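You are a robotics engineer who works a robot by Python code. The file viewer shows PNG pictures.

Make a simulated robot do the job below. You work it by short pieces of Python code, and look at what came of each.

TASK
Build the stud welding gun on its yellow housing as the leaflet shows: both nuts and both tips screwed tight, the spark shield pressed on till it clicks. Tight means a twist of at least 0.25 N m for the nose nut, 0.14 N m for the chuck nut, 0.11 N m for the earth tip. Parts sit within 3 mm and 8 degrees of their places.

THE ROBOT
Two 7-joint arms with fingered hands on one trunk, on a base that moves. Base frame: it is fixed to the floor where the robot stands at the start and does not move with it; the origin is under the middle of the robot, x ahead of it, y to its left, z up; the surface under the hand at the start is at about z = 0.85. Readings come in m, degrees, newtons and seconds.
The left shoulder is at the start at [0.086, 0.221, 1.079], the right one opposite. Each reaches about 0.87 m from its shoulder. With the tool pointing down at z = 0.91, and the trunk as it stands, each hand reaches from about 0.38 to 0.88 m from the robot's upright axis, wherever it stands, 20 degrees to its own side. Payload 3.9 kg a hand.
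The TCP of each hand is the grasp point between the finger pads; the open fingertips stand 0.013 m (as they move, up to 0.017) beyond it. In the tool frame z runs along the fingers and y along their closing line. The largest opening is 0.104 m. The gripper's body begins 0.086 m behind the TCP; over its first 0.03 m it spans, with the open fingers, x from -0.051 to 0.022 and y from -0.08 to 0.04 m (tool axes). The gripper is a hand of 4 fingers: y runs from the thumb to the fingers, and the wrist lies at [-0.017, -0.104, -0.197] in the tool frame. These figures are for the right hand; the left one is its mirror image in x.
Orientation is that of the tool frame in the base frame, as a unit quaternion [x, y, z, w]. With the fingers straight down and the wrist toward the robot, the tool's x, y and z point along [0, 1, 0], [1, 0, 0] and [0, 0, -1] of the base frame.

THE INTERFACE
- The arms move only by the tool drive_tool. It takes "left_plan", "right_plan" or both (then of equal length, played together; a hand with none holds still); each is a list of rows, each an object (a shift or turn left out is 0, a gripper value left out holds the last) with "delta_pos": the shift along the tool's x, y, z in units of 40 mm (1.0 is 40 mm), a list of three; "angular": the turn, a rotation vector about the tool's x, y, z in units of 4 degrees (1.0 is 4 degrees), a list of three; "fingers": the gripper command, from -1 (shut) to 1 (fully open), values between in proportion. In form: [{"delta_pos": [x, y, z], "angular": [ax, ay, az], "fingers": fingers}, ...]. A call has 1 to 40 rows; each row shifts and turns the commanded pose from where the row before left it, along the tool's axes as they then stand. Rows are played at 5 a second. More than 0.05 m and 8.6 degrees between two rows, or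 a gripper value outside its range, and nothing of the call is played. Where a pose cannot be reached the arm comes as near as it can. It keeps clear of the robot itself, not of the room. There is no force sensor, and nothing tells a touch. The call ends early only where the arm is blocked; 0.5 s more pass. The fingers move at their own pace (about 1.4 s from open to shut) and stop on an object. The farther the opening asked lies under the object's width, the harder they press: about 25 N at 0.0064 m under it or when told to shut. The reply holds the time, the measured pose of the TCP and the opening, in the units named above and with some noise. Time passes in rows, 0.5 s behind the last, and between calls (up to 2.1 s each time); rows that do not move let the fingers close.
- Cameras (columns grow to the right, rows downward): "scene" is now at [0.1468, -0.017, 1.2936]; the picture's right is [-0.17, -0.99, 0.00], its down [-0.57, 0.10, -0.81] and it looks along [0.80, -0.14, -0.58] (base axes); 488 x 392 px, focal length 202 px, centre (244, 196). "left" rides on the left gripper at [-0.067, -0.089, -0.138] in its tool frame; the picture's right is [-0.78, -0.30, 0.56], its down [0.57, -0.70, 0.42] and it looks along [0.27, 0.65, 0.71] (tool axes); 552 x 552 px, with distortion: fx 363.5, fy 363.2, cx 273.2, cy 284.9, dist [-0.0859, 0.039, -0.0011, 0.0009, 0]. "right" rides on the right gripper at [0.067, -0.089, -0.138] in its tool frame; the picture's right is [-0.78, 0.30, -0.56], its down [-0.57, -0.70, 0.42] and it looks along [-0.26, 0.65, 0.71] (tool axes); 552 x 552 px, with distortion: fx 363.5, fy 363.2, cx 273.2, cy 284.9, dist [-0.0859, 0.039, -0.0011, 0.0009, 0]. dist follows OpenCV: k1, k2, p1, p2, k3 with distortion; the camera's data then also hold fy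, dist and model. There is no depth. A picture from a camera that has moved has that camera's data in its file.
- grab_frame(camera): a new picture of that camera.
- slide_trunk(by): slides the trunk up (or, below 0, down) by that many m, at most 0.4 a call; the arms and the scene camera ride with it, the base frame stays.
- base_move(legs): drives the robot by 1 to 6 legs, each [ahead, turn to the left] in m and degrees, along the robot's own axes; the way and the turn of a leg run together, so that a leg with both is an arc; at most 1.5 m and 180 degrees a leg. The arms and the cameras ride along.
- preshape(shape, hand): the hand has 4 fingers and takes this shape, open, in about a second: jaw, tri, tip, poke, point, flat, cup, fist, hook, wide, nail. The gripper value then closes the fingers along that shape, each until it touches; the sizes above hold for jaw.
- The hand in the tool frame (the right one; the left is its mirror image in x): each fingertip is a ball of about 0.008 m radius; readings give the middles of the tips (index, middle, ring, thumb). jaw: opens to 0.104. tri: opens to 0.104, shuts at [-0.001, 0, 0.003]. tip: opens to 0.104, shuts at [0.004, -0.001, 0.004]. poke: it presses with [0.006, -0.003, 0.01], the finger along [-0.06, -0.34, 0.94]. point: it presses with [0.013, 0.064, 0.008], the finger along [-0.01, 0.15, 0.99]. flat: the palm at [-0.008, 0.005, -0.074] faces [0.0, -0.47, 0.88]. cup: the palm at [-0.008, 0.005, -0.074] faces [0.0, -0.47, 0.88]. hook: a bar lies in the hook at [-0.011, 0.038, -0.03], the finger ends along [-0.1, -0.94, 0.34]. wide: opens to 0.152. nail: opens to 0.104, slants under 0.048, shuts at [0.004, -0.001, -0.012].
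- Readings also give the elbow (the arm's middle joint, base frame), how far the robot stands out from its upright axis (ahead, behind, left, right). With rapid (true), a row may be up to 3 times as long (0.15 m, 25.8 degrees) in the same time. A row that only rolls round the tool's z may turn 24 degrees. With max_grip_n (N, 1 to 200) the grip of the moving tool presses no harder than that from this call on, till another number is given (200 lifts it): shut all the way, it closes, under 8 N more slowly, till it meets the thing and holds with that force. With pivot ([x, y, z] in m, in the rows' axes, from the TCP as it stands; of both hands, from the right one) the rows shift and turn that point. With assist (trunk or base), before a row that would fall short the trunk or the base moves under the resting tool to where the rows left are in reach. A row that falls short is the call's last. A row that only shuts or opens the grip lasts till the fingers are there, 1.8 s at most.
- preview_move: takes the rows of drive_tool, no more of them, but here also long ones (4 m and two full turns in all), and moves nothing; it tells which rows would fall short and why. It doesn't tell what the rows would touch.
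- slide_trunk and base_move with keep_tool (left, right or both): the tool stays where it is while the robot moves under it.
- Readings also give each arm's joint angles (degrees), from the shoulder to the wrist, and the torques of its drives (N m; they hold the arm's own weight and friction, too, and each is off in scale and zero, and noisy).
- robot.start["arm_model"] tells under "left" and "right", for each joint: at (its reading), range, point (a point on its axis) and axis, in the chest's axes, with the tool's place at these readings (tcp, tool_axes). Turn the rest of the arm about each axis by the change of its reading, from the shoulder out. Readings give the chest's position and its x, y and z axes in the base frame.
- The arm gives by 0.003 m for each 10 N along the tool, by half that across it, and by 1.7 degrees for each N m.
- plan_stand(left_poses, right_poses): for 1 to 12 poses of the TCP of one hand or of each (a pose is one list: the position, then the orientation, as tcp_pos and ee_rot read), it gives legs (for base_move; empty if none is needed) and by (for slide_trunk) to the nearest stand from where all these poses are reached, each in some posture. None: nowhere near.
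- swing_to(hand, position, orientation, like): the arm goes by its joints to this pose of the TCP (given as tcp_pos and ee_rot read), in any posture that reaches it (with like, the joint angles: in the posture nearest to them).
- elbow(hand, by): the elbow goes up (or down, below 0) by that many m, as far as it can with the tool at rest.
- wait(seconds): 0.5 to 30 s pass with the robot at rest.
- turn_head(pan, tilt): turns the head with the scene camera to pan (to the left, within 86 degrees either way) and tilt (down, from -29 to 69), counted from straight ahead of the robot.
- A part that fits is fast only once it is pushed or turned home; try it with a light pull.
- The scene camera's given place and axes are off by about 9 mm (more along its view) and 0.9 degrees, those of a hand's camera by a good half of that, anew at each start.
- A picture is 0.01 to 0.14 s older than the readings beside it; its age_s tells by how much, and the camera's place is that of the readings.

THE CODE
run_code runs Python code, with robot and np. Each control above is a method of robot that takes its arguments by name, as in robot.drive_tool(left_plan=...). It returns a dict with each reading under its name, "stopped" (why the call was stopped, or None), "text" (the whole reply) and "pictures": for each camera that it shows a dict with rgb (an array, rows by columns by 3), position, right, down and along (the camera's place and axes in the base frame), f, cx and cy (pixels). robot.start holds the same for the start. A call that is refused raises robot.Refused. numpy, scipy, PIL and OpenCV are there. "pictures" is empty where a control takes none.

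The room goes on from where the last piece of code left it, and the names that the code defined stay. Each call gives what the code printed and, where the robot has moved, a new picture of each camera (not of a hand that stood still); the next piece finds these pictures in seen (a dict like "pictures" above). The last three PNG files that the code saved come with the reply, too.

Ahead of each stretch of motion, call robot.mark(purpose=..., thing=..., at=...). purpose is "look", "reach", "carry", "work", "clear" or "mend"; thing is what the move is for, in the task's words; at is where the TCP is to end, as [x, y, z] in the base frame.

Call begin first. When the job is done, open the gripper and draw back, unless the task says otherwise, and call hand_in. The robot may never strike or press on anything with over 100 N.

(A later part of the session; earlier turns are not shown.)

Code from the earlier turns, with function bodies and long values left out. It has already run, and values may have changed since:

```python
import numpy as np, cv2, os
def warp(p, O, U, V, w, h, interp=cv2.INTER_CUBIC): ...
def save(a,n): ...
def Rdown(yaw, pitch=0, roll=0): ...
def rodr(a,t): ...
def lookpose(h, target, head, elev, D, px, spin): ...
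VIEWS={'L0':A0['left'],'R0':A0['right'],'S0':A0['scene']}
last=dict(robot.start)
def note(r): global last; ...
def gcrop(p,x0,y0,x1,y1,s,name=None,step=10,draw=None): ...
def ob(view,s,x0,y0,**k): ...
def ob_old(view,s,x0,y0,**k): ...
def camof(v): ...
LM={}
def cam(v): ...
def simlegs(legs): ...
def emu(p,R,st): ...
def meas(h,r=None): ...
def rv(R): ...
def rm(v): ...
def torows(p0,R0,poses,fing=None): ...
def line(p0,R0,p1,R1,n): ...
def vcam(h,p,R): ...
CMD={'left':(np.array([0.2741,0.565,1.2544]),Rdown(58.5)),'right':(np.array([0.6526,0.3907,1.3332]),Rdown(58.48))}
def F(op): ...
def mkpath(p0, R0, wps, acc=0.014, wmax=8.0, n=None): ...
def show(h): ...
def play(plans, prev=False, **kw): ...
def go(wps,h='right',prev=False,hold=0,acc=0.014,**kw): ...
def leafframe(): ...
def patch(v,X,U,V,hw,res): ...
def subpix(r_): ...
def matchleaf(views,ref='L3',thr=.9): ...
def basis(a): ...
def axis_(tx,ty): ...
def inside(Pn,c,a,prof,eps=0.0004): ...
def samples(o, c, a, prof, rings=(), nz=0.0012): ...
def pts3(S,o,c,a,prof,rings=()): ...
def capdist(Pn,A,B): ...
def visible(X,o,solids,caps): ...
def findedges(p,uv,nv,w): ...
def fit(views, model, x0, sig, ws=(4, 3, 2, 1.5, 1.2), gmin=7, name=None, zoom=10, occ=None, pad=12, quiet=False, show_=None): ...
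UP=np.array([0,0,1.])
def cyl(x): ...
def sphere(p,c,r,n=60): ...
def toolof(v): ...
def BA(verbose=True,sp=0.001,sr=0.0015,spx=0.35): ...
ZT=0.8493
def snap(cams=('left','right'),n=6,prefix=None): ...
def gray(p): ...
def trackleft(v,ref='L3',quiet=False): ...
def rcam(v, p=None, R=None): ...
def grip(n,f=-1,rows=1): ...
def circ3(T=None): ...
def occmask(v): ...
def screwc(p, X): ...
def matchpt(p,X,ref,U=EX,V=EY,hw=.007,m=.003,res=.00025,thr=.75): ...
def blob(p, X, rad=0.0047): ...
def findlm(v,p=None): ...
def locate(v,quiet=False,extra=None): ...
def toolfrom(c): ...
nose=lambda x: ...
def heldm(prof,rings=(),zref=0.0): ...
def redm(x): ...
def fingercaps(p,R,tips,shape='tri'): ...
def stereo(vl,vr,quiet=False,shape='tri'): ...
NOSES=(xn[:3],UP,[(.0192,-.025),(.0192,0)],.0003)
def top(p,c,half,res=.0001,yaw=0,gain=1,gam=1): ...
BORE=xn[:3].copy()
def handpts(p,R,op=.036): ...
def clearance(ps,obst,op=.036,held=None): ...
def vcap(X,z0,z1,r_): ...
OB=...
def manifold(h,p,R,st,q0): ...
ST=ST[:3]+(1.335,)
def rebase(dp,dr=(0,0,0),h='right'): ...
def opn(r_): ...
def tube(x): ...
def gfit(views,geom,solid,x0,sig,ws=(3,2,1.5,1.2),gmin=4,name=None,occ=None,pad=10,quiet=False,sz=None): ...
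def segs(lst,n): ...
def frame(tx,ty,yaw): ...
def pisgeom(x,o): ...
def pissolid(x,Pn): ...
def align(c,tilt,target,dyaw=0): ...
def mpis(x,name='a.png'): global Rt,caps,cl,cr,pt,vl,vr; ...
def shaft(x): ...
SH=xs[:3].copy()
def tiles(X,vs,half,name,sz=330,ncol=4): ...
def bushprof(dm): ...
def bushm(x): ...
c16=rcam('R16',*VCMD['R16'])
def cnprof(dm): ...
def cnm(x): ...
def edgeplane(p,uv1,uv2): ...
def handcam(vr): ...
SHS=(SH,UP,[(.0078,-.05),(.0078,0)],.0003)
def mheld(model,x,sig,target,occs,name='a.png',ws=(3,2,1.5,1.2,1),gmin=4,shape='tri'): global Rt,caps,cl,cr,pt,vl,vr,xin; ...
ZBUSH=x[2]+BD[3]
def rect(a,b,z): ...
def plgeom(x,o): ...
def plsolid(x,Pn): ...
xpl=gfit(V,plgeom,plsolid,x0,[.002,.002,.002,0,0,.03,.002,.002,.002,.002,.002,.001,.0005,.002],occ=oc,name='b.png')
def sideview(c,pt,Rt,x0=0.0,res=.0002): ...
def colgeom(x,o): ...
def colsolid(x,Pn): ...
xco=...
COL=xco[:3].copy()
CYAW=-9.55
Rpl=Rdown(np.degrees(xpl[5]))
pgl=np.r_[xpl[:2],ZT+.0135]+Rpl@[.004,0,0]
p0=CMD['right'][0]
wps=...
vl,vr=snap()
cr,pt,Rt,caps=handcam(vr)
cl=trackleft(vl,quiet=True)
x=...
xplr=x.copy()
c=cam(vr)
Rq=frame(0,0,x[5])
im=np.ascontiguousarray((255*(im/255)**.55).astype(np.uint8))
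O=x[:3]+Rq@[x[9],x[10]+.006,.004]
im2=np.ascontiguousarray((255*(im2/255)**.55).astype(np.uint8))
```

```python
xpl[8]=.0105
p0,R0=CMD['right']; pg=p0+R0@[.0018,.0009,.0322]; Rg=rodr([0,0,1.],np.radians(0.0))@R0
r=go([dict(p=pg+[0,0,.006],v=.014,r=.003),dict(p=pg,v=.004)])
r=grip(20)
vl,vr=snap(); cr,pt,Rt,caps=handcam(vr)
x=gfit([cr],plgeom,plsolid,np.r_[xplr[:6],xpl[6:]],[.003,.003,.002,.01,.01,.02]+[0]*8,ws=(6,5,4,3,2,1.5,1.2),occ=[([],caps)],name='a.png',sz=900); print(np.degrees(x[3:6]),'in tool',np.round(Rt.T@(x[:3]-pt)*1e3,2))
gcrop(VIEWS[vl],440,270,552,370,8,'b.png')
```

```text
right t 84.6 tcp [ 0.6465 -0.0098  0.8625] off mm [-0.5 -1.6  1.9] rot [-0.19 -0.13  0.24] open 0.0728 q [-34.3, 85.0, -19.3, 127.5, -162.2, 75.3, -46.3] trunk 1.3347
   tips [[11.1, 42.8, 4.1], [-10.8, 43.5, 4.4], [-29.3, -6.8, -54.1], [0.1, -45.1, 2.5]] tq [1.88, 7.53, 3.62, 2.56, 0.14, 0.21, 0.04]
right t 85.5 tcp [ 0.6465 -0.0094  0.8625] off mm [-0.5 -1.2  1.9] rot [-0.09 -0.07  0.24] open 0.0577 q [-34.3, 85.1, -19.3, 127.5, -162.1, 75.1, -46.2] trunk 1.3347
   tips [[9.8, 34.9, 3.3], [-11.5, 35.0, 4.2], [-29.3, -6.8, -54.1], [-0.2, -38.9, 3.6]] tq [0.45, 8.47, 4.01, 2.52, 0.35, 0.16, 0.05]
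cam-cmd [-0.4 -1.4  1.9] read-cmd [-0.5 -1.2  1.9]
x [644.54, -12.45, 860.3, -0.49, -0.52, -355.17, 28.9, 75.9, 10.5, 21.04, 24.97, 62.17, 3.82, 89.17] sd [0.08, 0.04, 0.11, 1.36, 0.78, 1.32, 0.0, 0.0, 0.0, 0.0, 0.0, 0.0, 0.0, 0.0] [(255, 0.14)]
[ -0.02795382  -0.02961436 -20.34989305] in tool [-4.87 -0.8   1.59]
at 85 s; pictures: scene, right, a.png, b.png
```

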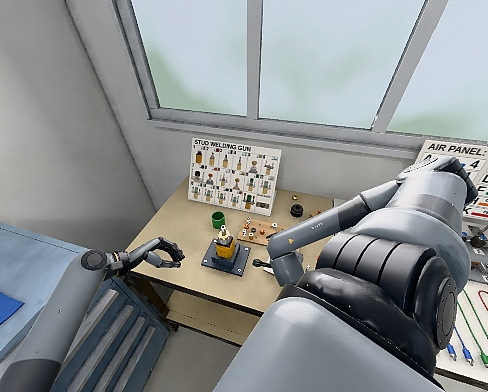

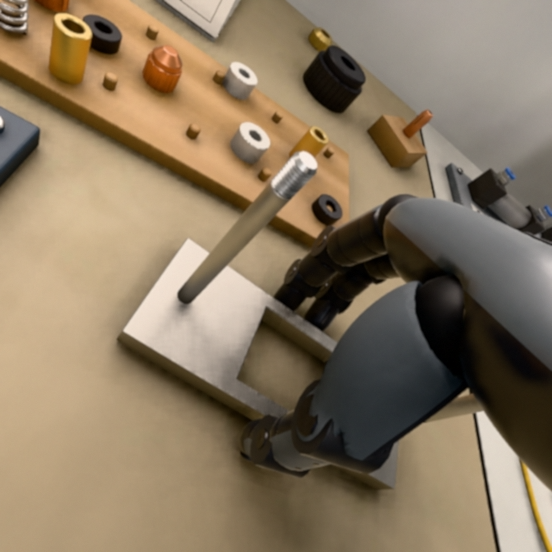

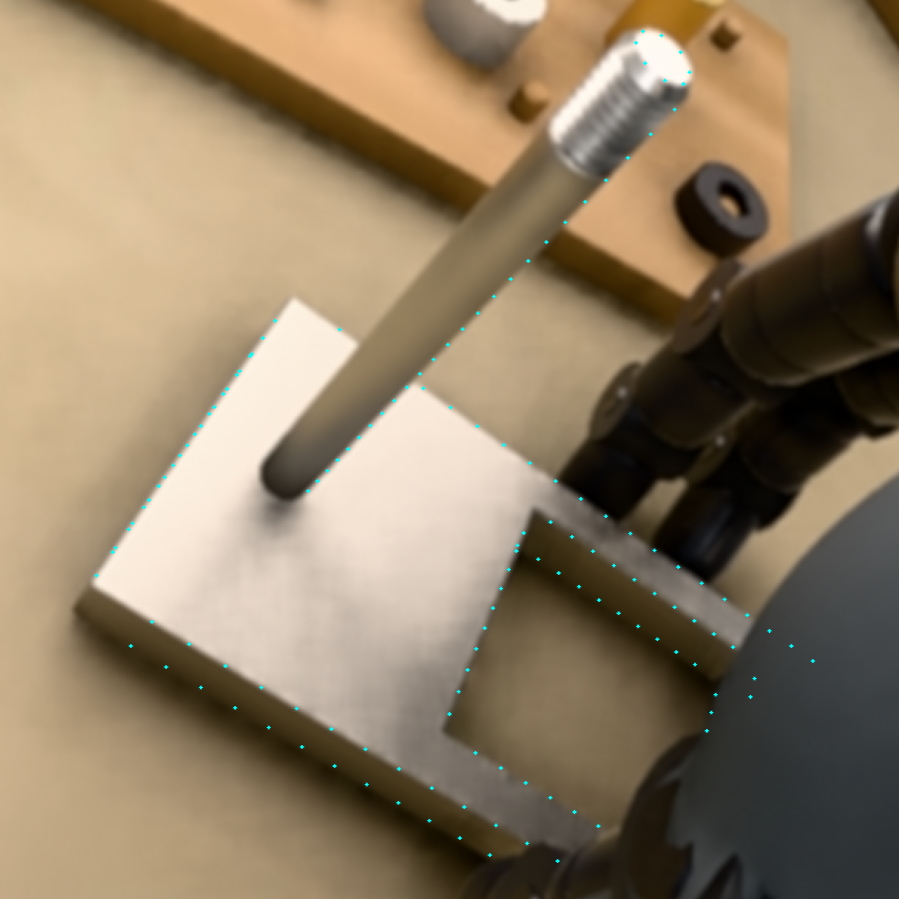

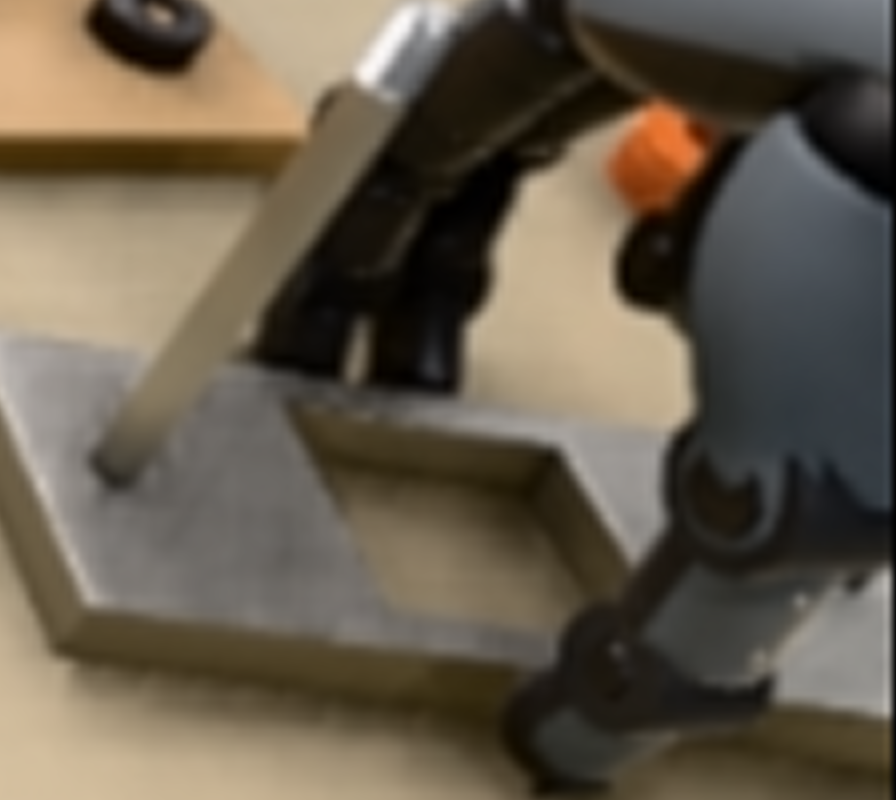

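```python
robot.mark(purpose='carry',thing='plate with the two posts',at=[COL[0],COL[1],0.968])
xin=Rt.T@(x[:3]-pt)
r=go(dict(p=CMD['right'][0]+[0,0,.02],v=.005))
vl,vr=snap(); cr,pt,Rt,caps=handcam(vr)
x=gfit([cr],plgeom,plsolid,np.r_[pt+Rt@xin,x[3:]],[.003,.003,.003,.03,.03,.02]+[0]*8,ws=(8,6,5,4,3,2,1.5,1.2),occ=[([],caps)],name='a.png',sz=900); print(np.degrees(x[3:6]),'in tool',np.round(Rt.T@(x[:3]-pt)*1e3,2))
```

```text
right t 87.0 tcp [ 0.6468 -0.0083  0.8823] off mm [-0.2 -0.1  1.7] rot [-0.16  0.03  0.24] open 0.0496 q [-36.5, 89.9, -16.3, 130.3, -158.6, 75.0, -44.1] trunk 1.3346
   tips [[8.9, 33.2, 3.1], [-11.5, 33.5, 3.3], [-29.8, -6.5, -62.7], [-0.7, -36.4, 2.4]] tq [2.8, 8.36, 4.61, 2.19, -0.02, 0.75, 0.08]
cam-cmd [-0.4 -1.   0.7] read-cmd [-0.2 -0.1  1.7]
x [644.51, -12.76, 878.64, -5.21, -25.11, -349.83, 28.9, 75.9, 10.5, 21.04, 24.97, 62.17, 3.82, 89.17] sd [0.08, 0.04, 0.11, 1.32, 0.87, 1.54, 0.0, 0.0, 0.0, 0.0, 0.0, 0.0, 0.0, 0.0] [(243, 0.2)]
[ -0.29830555  -1.43882178 -20.04386608] in tool [-5.17 -0.72  2.78]
at 87 s; pictures: scene, right, a.png
```

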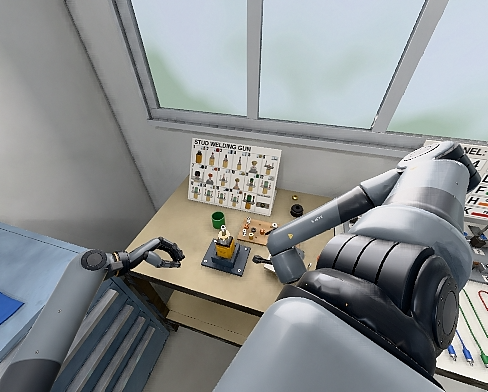

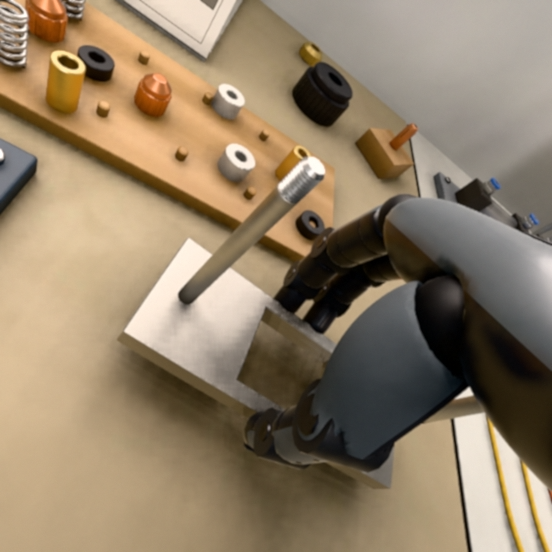

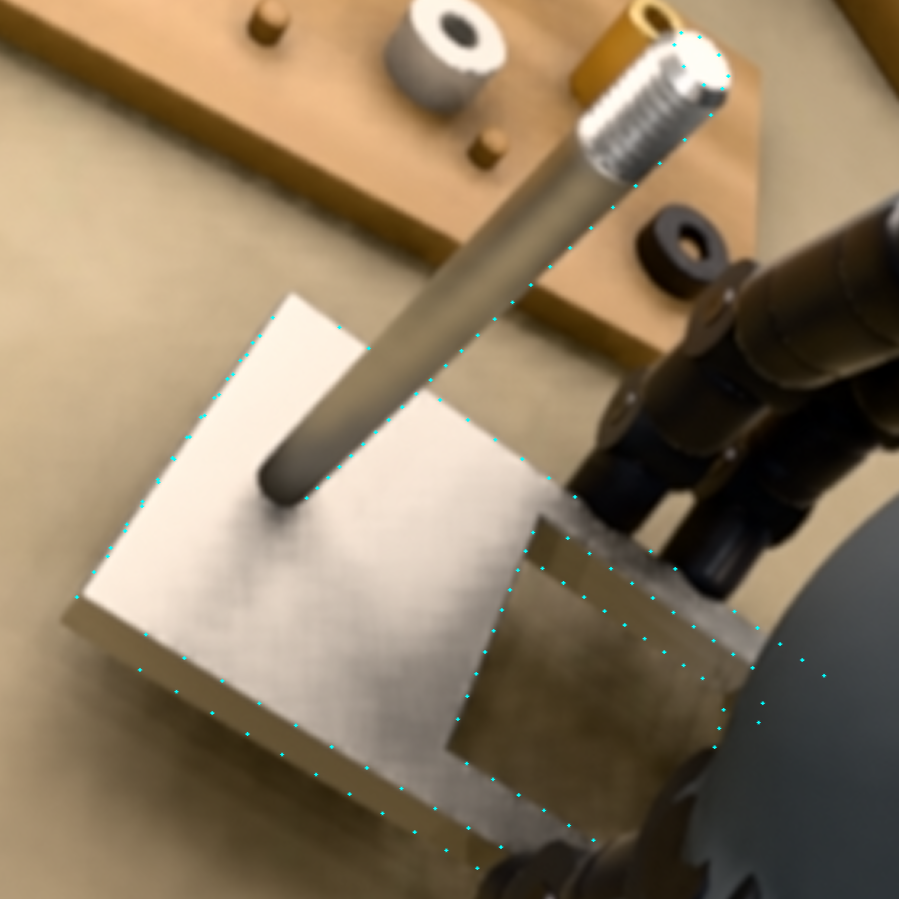

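```python
def mplate(x,name='a.png',both=False,occs=[]):
    global cl,cr,pt,Rt,caps,vl,vr,xin,Rin
    vl,vr=snap()
    if both: cl,cr,pt,Rt,caps=stereo(vl,vr,True)
    else: cr,pt,Rt,caps=handcam(vr)
    Rw=Rt@Rin; a=Rw[:,2]; x=x.copy(); x[:3]=pt+Rt@xin; x[3:5]=a[:2]/a[2]; x[5]=np.arctan2(Rw[1,0],Rw[0,0])
    vs=[cl,cr] if both else [cr]
    x=gfit(vs,plgeom,plsolid,x,[.003,.003,.003,.03,.03,.02]+[0]*8,ws=(6,5,4,3,2,1.5,1.2),occ=[(occs,caps)]*len(vs),name=name,sz=660 if both else 800)
    xin=Rt.T@(x[:3]-pt); Rin=Rt.T@frame(*x[3:6])
    print('tilt/turn',np.round(np.degrees(x[3:6]),2),'in tool',np.round(xin*1e3,2),'vs collar',np.round((x[:3]-COL)*1e3,2)); return x
xin=Rt.T@(x[:3]-pt); Rin=Rt.T@frame(*x[3:6])
r=go(dict(p=CMD['right'][0]+[0.002,0,.025],v=.005))
x=mplate(x)
```

```text
right t 88.7 tcp [ 0.6472 -0.0091  0.9073] off mm [-1.8 -0.9  1.7] rot [0.   0.   0.24] open 0.0496 q [-42.7, 98.0, -8.8, 133.6, -153.0, 73.5, -40.2] trunk 1.3324
   tips [[8.9, 33.2, 3.1], [-11.5, 33.5, 3.3], [-30.3, -5.4, -64.2], [-0.7, -36.4, 2.4]] tq [2.32, 7.99, 4.85, 2.12, 0.13, 0.61, 0.14]
cam-cmd [-1.3 -1.1 -0. ] read-cmd [-1.8 -0.9  1.7]
x [646.32, -12.75, 903.47, -4.42, -28.04, -352.03, 28.9, 75.9, 10.5, 21.04, 24.97, 62.17, 3.82, 89.17] sd [0.09, 0.04, 0.12, 1.52, 1.04, 1.57, 0.0, 0.0, 0.0, 0.0, 0.0, 0.0, 0.0, 0.0] [(245, 0.31)]
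tilt/turn [ -0.25  -1.61 -20.17] in tool [-5.23 -0.9   2.71] vs collar [ -36.37 -223.22  -58.75]
at 89 s; pictures: scene, right, a.png
```

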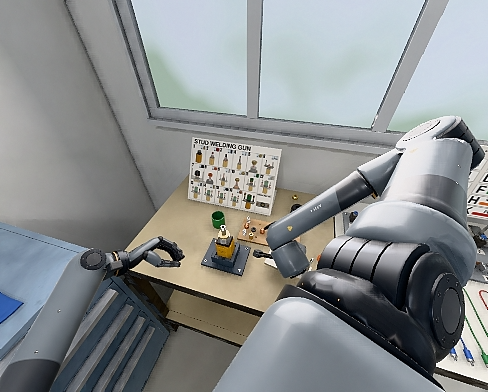

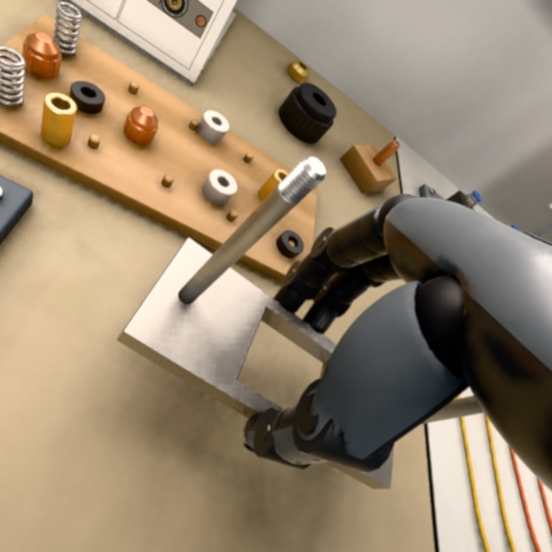

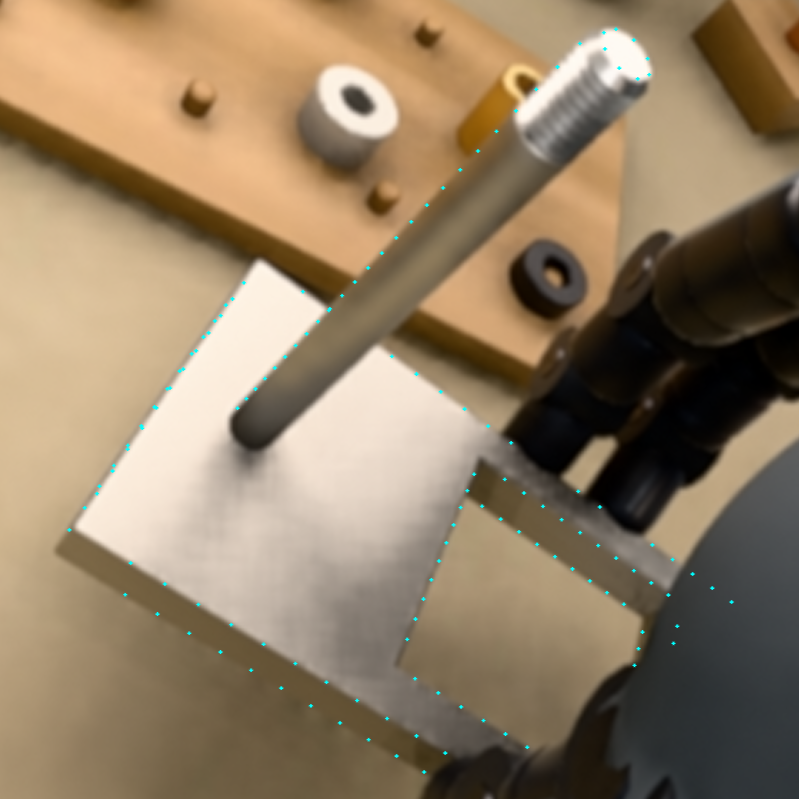

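```python
def plpose(c,Rw,off=np.zeros(3)):
    R=Rw@Rin.T; return np.array(c)-R@xin-off,R
Rw=frame(0,0,np.radians(CYAW)); ph,Rh_=plpose(np.r_[COL[:2],1.013],Rw,np.array([-.0008,-.0008,0]))
wps=[dict(p=[0.685,0.015,0.99],r=.05,v=.03),dict(p=[0.695,0.08,1.072],R=Rh_,r=.04,v=.03),dict(p=ph+[0,0,.055],r=.012,v=.03),dict(p=ph,v=.012)]
ps,_=mkpath(*CMD['right'],wps,n=120); mn=9
for p,R in ps:
    Rw_=R@Rin; c=p+R@xin
    for A,r_ in [(SH,.008),(SH-[0,0,.02],.008),(np.r_[BORE[:2],ZBUSH],.019)]:
        q=(A-c)@Rw_
        if -.012<q[2]:  # obstacle top higher than the plate's underside
            inside_=min(.021-abs(q[0]),.025-abs(q[1]))-r_; outside=max(abs(q[0])-.029,abs(q[1])-.076)-r_; mn=min(mn,max(inside_,outside))
print('plate clearance',mn)
r=go(wps,acc=.008)
x=mplate(x,both=True,occs=[SHS])
```

```text
plate clearance 0.012307648567387693
right t 92.9 tcp [0.6826 0.2165 1.016 ] off mm [-2.7  0.1  0.4] rot [-0.15 -0.01  0.11] open 0.0494 q [-60.0, 144.9, 35.1, 113.6, -107.1, 64.9, -48.2] trunk 1.3339
   tips [[9.3, 31.8, 4.1], [-11.5, 33.5, 3.3], [-30.3, -5.4, -64.2], [-0.7, -36.4, 2.4]] tq [12.66, -0.65, 5.32, -2.81, -0.18, 0.57, 0.11]
tool-cmd [-0.83 -1.09  0.53] [-0.37 -0.19 -0.03]
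x [682.83, 210.25, 1013.54, -7.82, -1.91, -163.12, 28.9, 75.9, 10.5, 21.04, 24.97, 62.17, 3.82, 89.17] sd [0.05, 0.04, 0.05, 1.05, 0.59, 0.85, 0.0, 0.0, 0.0, 0.0, 0.0, 0.0, 0.0, 0.0] [(341, 0.25), (245, 0.34)]
tilt/turn [-0.45 -0.11 -9.35] in tool [-5.12 -0.76  2.73] vs collar [ 0.14 -0.22 51.33]
at 93 s; pictures: scene, right, a.png
```

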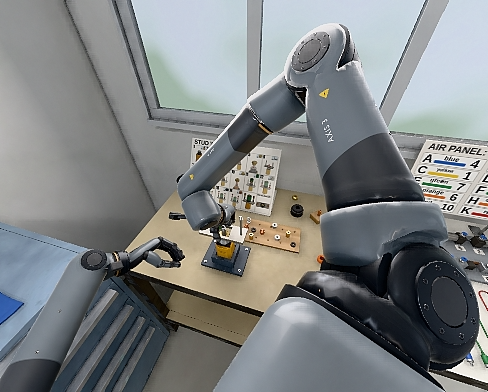

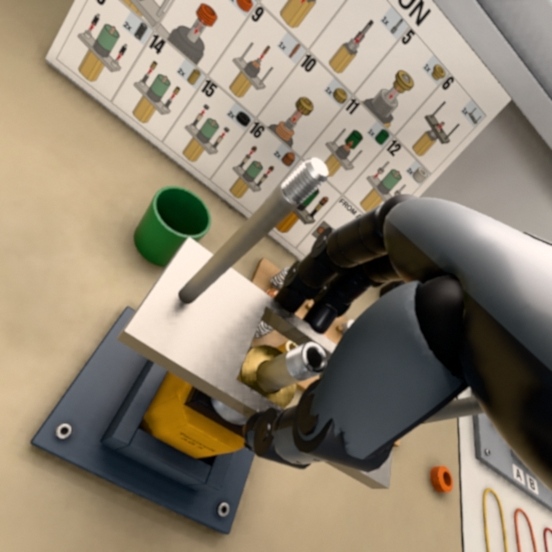

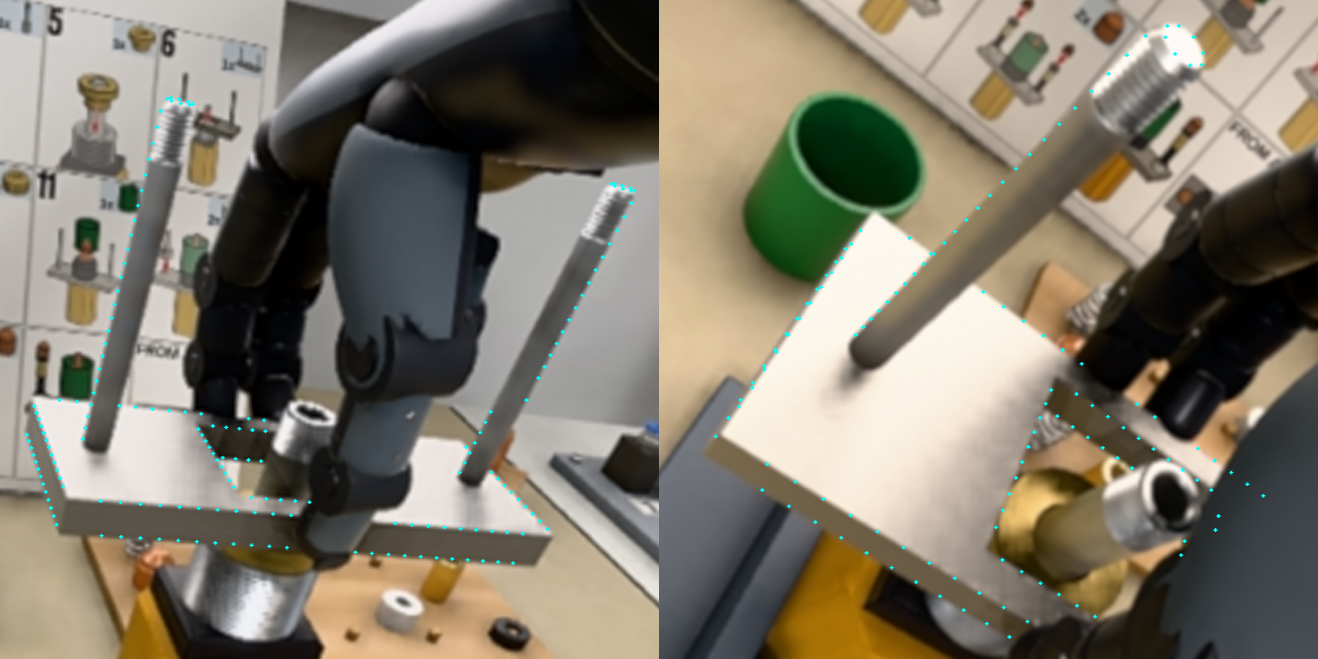

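```python
e=x[:3]-COL
r=go(dict(p=CMD['right'][0]+[-e[0],-e[1],-(e[2]-.0128)],v=.009))
x=mplate(x,both=True,occs=[SHS,NOSES,(np.r_[BORE[:2],ZBUSH],UP,[(.0182,-.008),(.0182,0)],0)])
```

```text
PREVIEW 5 rows: right hand would fall short: row 4, 5 (row 4: joint 1, 2 at its end (1 is at the shoulder); short by 0.009 m and 0.0 degrees; another posture of the arm reaches the last pose; with assist the robot looks for a place from which the rows are in reach)
right fingertips at the last pose, as now bent (base frame): [[0.717, 0.22, 0.974], [0.715, 0.199, 0.974], [0.674, 0.189, 1.043], [0.648, 0.221, 0.975]]
tool-cmd [-0.83 -1.08  0.53] [-0.37 -0.19 -0.03]
x [682.86, 210.24, 1013.52, -8.07, -1.66, -162.99, 28.9, 75.9, 10.5, 21.04, 24.97, 62.17, 3.82, 89.17] sd [0.05, 0.04, 0.05, 1.04, 0.58, 0.85, 0.0, 0.0, 0.0, 0.0, 0.0, 0.0, 0.0, 0.0] [(342, 0.26), (244, 0.35)]
tilt/turn [-0.46 -0.1  -9.34] in tool [-5.13 -0.73  2.75] vs collar [ 0.16 -0.24 51.31]
at 93 s; pictures: scene, a.png
```

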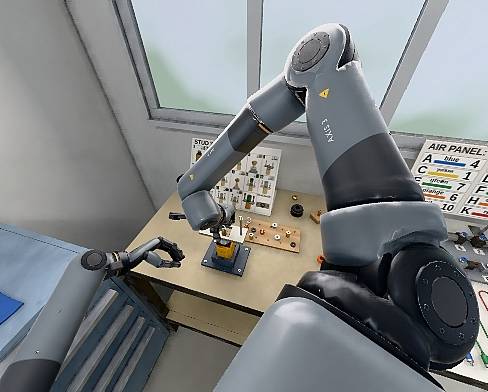

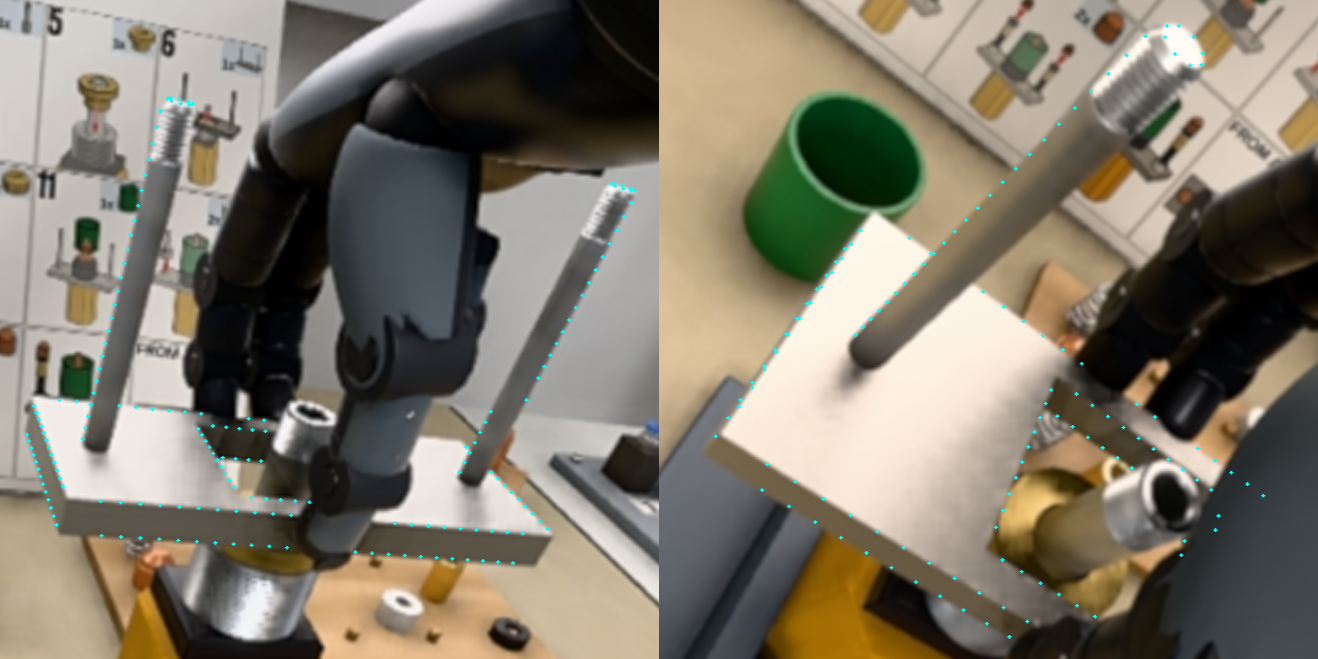

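```python
print(last['right_elbow']); qn=np.radians(last['right_joint angles'])
M=manifold('right',*CMD['right'],ST,qn)
for z,q,mg in M[::3]: print('    elbow z %.2f'%z,np.round(q).astype(int),'margin %d j%d'%(mg.min(),mg.argmin()+1))
```

```text
[0.6311, 0.0164, 1.4762]
    elbow z 1.52 [ -41  206   -9  133   46   -7 -157] margin -59 j2
    elbow z 1.51 [ -41  208  -12  132   34   -4 -145] margin -61 j2
    elbow z 1.51 [ -41  209  -13  130   22   -2 -133] margin -62 j2
    elbow z 1.51 [ -42  209  -14  127   10    0 -121] margin -62 j2
    elbow z 1.51 [ -42  209  -14  125   -2    2 -110] margin -62 j2
    elbow z 1.51 [-42 208 -13 123 -14   4 -98] margin -61 j2
    elbow z 1.51 [-42 207 -12 121 -26   7 -86] margin -59 j2
    elbow z 1.52 [-42 204 -10 118 -38  10 -75] margin -57 j2
    elbow z 1.52 [-42 201  -7 117 -50  13 -64] margin -53 j2
    elbow z 1.53 [-43 196  -4 115 -62  18 -55] margin -48 j2
    elbow z 1.53 [-43 189   1 114 -73  25 -48] margin -41 j2
    elbow z 1.54 [-44 179   7 114 -83  33 -45] margin -32 j2
    elbow z 1.53 [-46 169  13 114 -91  43 -44] margin -22 j2
    elbow z 1.52 [-50 159  20 113 -98  51 -45] margin -12 j2
    elbow z 1.49 [ -55  150   28  113 -104   60  -47] margin -2 j2
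    elbow z 1.47 [ -63  143   38  113 -109   66  -49] margin 2 j1
    elbow z 1.45 [ -72  137   50  113 -114   72  -52] margin -6 j1
    elbow z 1.43 [ -83  134   61  113 -117   76  -54] margin -16 j1
    elbow z 1.41 [ -94  132   73  113 -121   79  -56] margin -27 j1
    elbow z 1.40 [-105  131   85  113 -124   82  -58] margin -39 j1
    elbow z 1.38 [-116  130   97  113 -128   85  -60] margin -50 j1
    elbow z 1.37 [-128  131  109  114 -131   87  -62] margin -61 j1
    elbow z 1.35 [-139  132  121  115 -134   89  -65] margin -72 j1
    elbow z 1.33 [-150  134  133  115 -138   92  -68] margin -83 j1
    elbow z 1.31 [-160  138  145  117 -143   95  -71] margin -94 j1
    elbow z 1.28 [-169  143  155  118 -148   98  -76] margin -103 j1
    elbow z 1.24 [-177  150  165  120 -155  101  -83] margin -110 j1
    elbow z 1.21 [-182  159  172  122 -163  104  -91] margin -115 j1
    elbow z 1.17 [-186  168  178  123 -171  106 -100] margin -119 j1
    elbow z 1.14 [-188  179  183  125 -180  106 -109] margin -121 j1
at 93 s; pictures: none, as the robot has not moved
```

```python
def trunk(by,keep='left'):
    global ST
    r=note(robot.slide_trunk(by=by,keep_tool=keep)); ST=ST[:3]+(ST[3]+by,)
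    if keep=='left': p,R=CMD['right']; CMD['right']=(p+[0,0,by],R)
    show('left'); show('right'); return r
r=trunk(-0.0383)
x=mplate(x,both=True,occs=[SHS,NOSES,(np.r_[BORE[:2],ZBUSH],UP,[(.0182,-.008),(.0182,0)],0)])
```

```text
left t 94.2 tcp [0.5701 0.3303 0.9936] off mm [ 0.8 -0.8  0.9] rot [-0.05  0.1   0.03] open 0.0038 q [42.5, 12.5, -45.0, 83.9, 84.4, -60.8, 4.8] trunk 1.2983
right t 94.2 tcp [0.6834 0.216  0.9781] off mm [-1.9 -0.4  0.8] rot [-0.15 -0.01  0.11] open 0.0494 q [-61.3, 144.5, 36.3, 113.3, -107.7, 65.4, -48.3] trunk 1.2983
   tips [[9.3, 31.8, 4.1], [-11.8, 31.8, 3.9], [-30.3, -5.4, -64.2], [0.2, -35.4, 3.1]] tq [11.65, 0.24, 5.66, -3.18, -0.13, 0.62, 0.13]
tool-cmd [-1.1  -0.5   1.04] [-0.39 -0.23 -0.01]
x [682.45, 211.08, 975.78, -11.49, 2.01, -169.84, 28.9, 75.9, 10.5, 21.04, 24.97, 62.17, 3.82, 89.17] sd [0.06, 0.04, 0.07, 1.3, 0.66, 0.93, 0.0, 0.0, 0.0, 0.0, 0.0, 0.0, 0.0, 0.0] [(319, 0.23), (216, 0.25)]
tilt/turn [-0.66  0.12 -9.73] in tool [-4.9  -0.91  2.69] vs collar [-0.24  0.6  13.56]
at 94 s; pictures: scene, right, a.png
```

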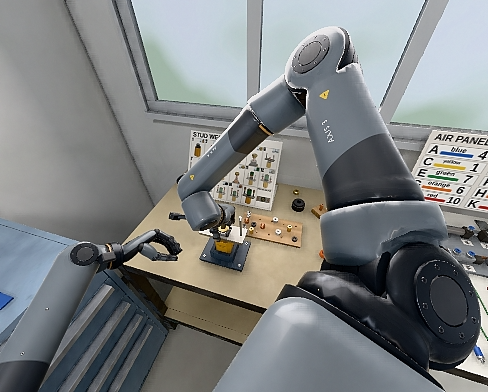

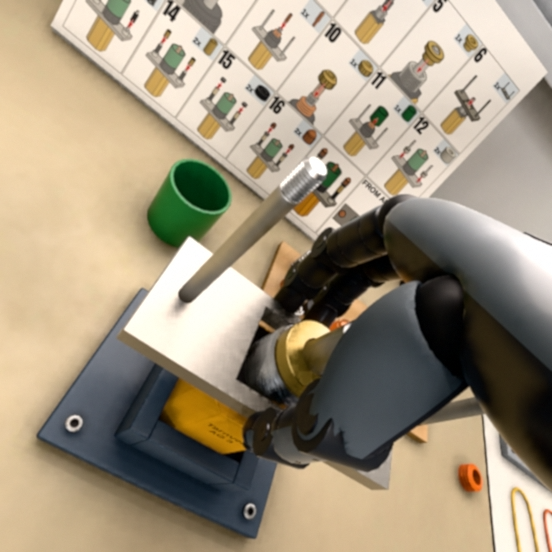

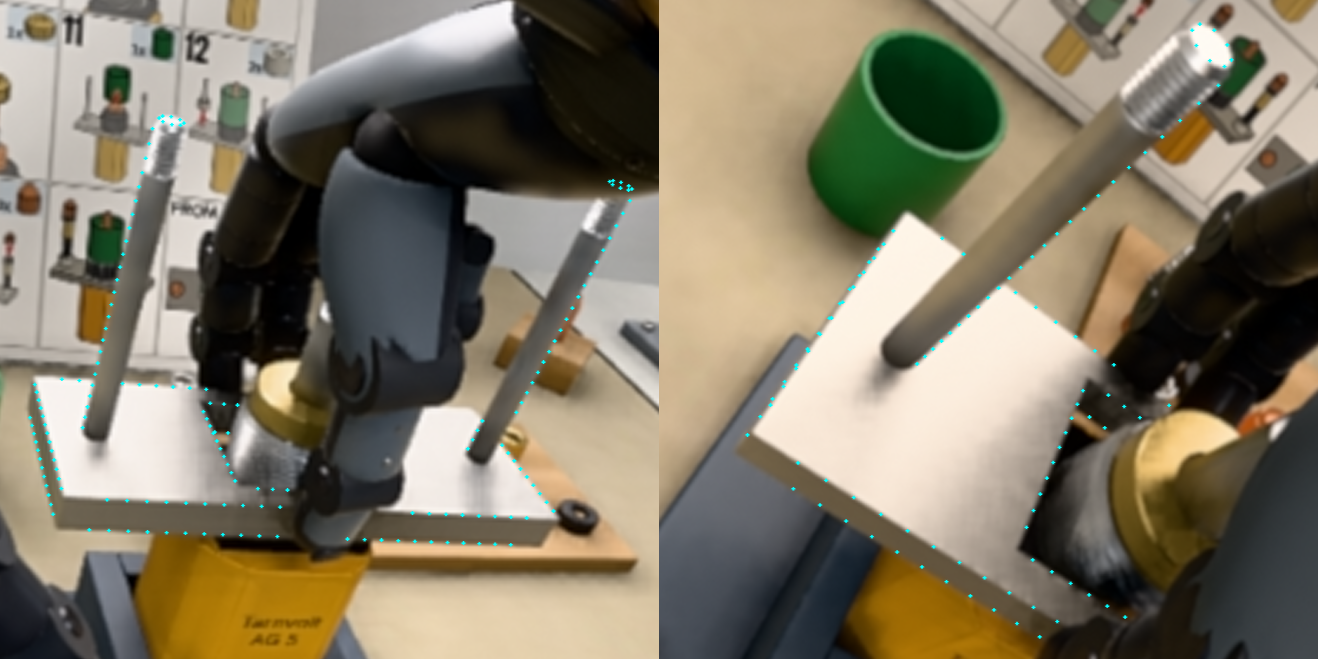

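```python
e=x[:3]-COL
r=go(dict(p=CMD['right'][0]+[-e[0]*.7,-e[1]*.7,-.0098],v=.003))
x=mplate(x,both=True,occs=[SHS,NOSES,(np.r_[BORE[:2],ZBUSH],UP,[(.0182,-.008),(.0182,0)],0)])
```

```text
right t 95.3 tcp [0.684  0.216  0.9695] off mm [-1.4  0.1  2. ] rot [-0.15 -0.01  0.11] open 0.0494 q [-63.0, 146.0, 36.3, 112.5, -108.3, 64.3, -46.9] trunk 1.2983
   tips [[9.3, 31.8, 4.1], [-11.8, 31.8, 3.9], [-30.3, -5.4, -64.2], [-1.0, -35.2, 2.6]] tq [11.66, -0.12, 5.7, -3.07, -0.13, 0.59, 0.11]
tool-cmd [-1.15 -0.51  0.82] [-0.4  -0.17 -0.02]
x [682.54, 210.46, 965.88, -10.44, 3.04, -163.78, 28.9, 75.9, 10.5, 21.04, 24.97, 62.17, 3.82, 89.17] sd [0.06, 0.04, 0.07, 1.26, 0.64, 0.93, 0.0, 0.0, 0.0, 0.0, 0.0, 0.0, 0.0, 0.0] [(316, 0.22), (211, 0.2)]
tilt/turn [-0.6   0.17 -9.38] in tool [-5.1  -0.9   2.58] vs collar [-0.16 -0.01  3.67]
at 95 s; pictures: scene, right, a.png
```

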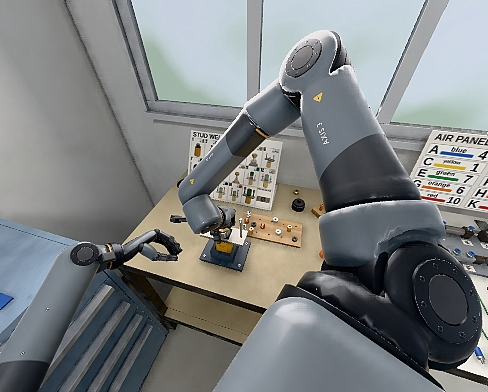

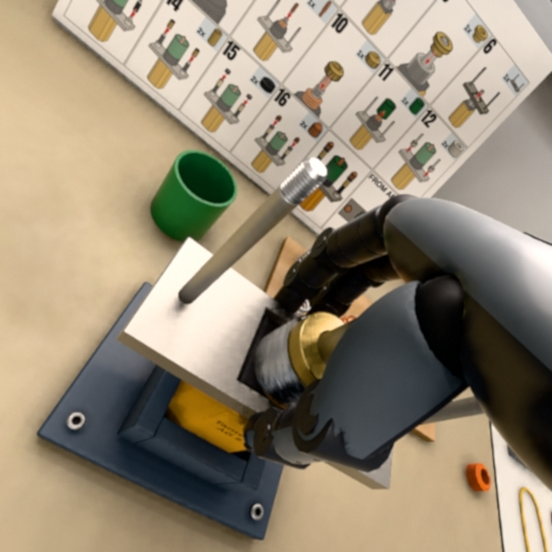

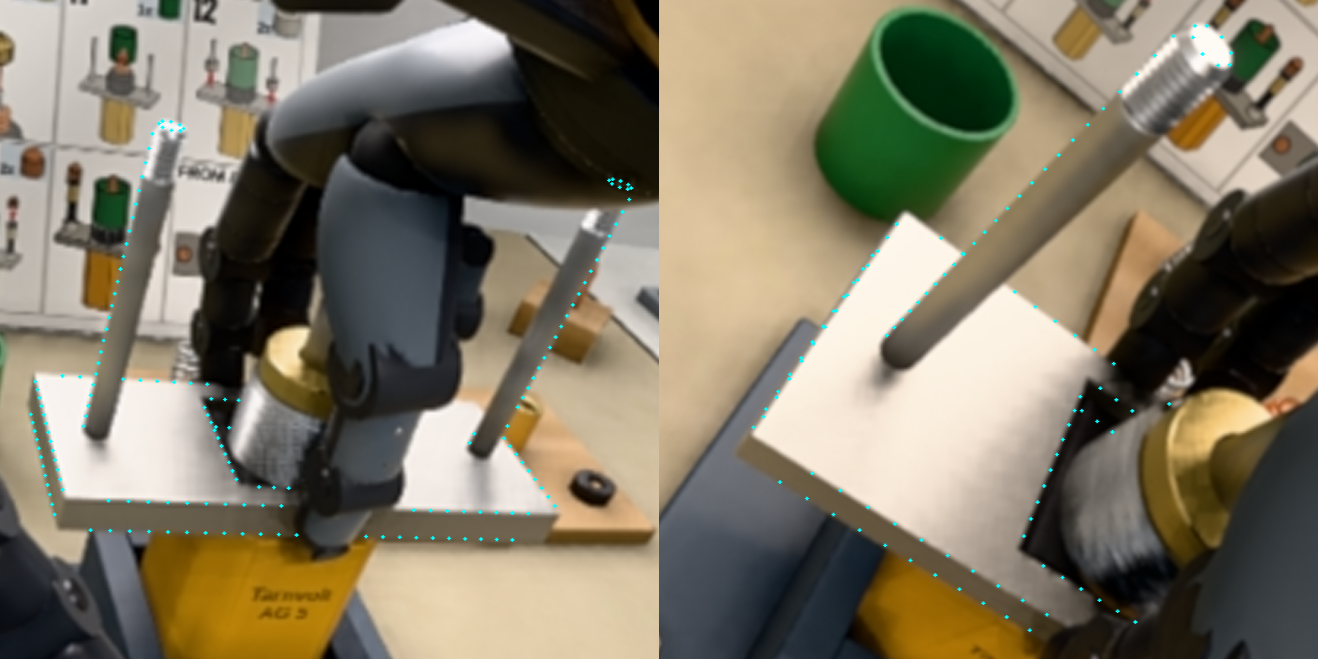

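```python
robot.mark(purpose='clear',thing='plate with the two posts',at=CMD['right'][0].tolist())
r=note(robot.drive_tool(right_plan=[{'fingers':F(.072)}])); show('right')
xin=xin+[0,0,.0037]
x=mplate(x,both=True,occs=[SHS,NOSES,(np.r_[BORE[:2],ZBUSH],UP,[(.0182,-.008),(.0182,0)],0)]); XPL=x.copy()
def nnprof(dm): r1,h1,r2,H_,rh=dm; return [(r1,0),(r1,h1-.001),(r2,h1+.001,0),(r2,H_-.0015,0),(r2-.0015,H_)],[(rh,H_)]
def nnm(x): return (x[:3],axis_(x[3],x[4]))+nnprof(x[5:10])
xnn=fit([c16,cam('R33'),cam('L0'),cam('L3'),cam('R10'),cam('R0')],nnm,np.r_[LM['nnut'][:2],ZT,0,0,.029,.026,.025,.036,.0088],[.003,.003,.001,0,0,.002,.003,.002,.003,.001],gmin=3,name='b.png')
```

```text
right t 96.8 tcp [0.6841 0.2162 0.9694] off mm [-1.3  0.3  1.9] rot [-0.15 -0.01  0.11] open 0.073 q [-63.1, 146.1, 36.3, 112.4, -108.3, 64.2, -46.9] trunk 1.2983
   tips [[10.9, 43.9, 3.6], [-10.4, 44.1, 4.4], [-29.3, -7.0, -54.8], [0.1, -45.4, 3.6]] tq [11.1, -0.91, 4.88, -2.48, 0.02, 0.46, 0.09]
tool-cmd [-1.   -0.32  0.59] [-0.4  -0.2  -0.02]
x [682.7, 210.73, 962.76, -0.96, 1.67, -164.92, 28.9, 75.9, 10.5, 21.04, 24.97, 62.17, 3.82, 89.17] sd [0.06, 0.04, 0.08, 1.2, 0.65, 0.98, 0.0, 0.0, 0.0, 0.0, 0.0, 0.0, 0.0, 0.0] [(306, 0.26), (226, 0.23)]
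tilt/turn [-0.05  0.1  -9.45] in tool [-4.91 -0.95  5.46] vs collar [0.01 0.26 0.55]
x [947.25, -71.08, 849.78, 0.0, 0.0, 27.68, 26.27, 24.59, 35.65, 8.69] sd [0.09, 0.05, 0.14, 0.0, 0.0, 0.06, 0.2, 0.07, 0.14, 0.07] [(132, 0.27), (229, 0.29), (253, 0.17), (253, 0.3), (237, 0.4), (242, 0.2)]
at 97 s; pictures: scene, right, a.png, b.png
```

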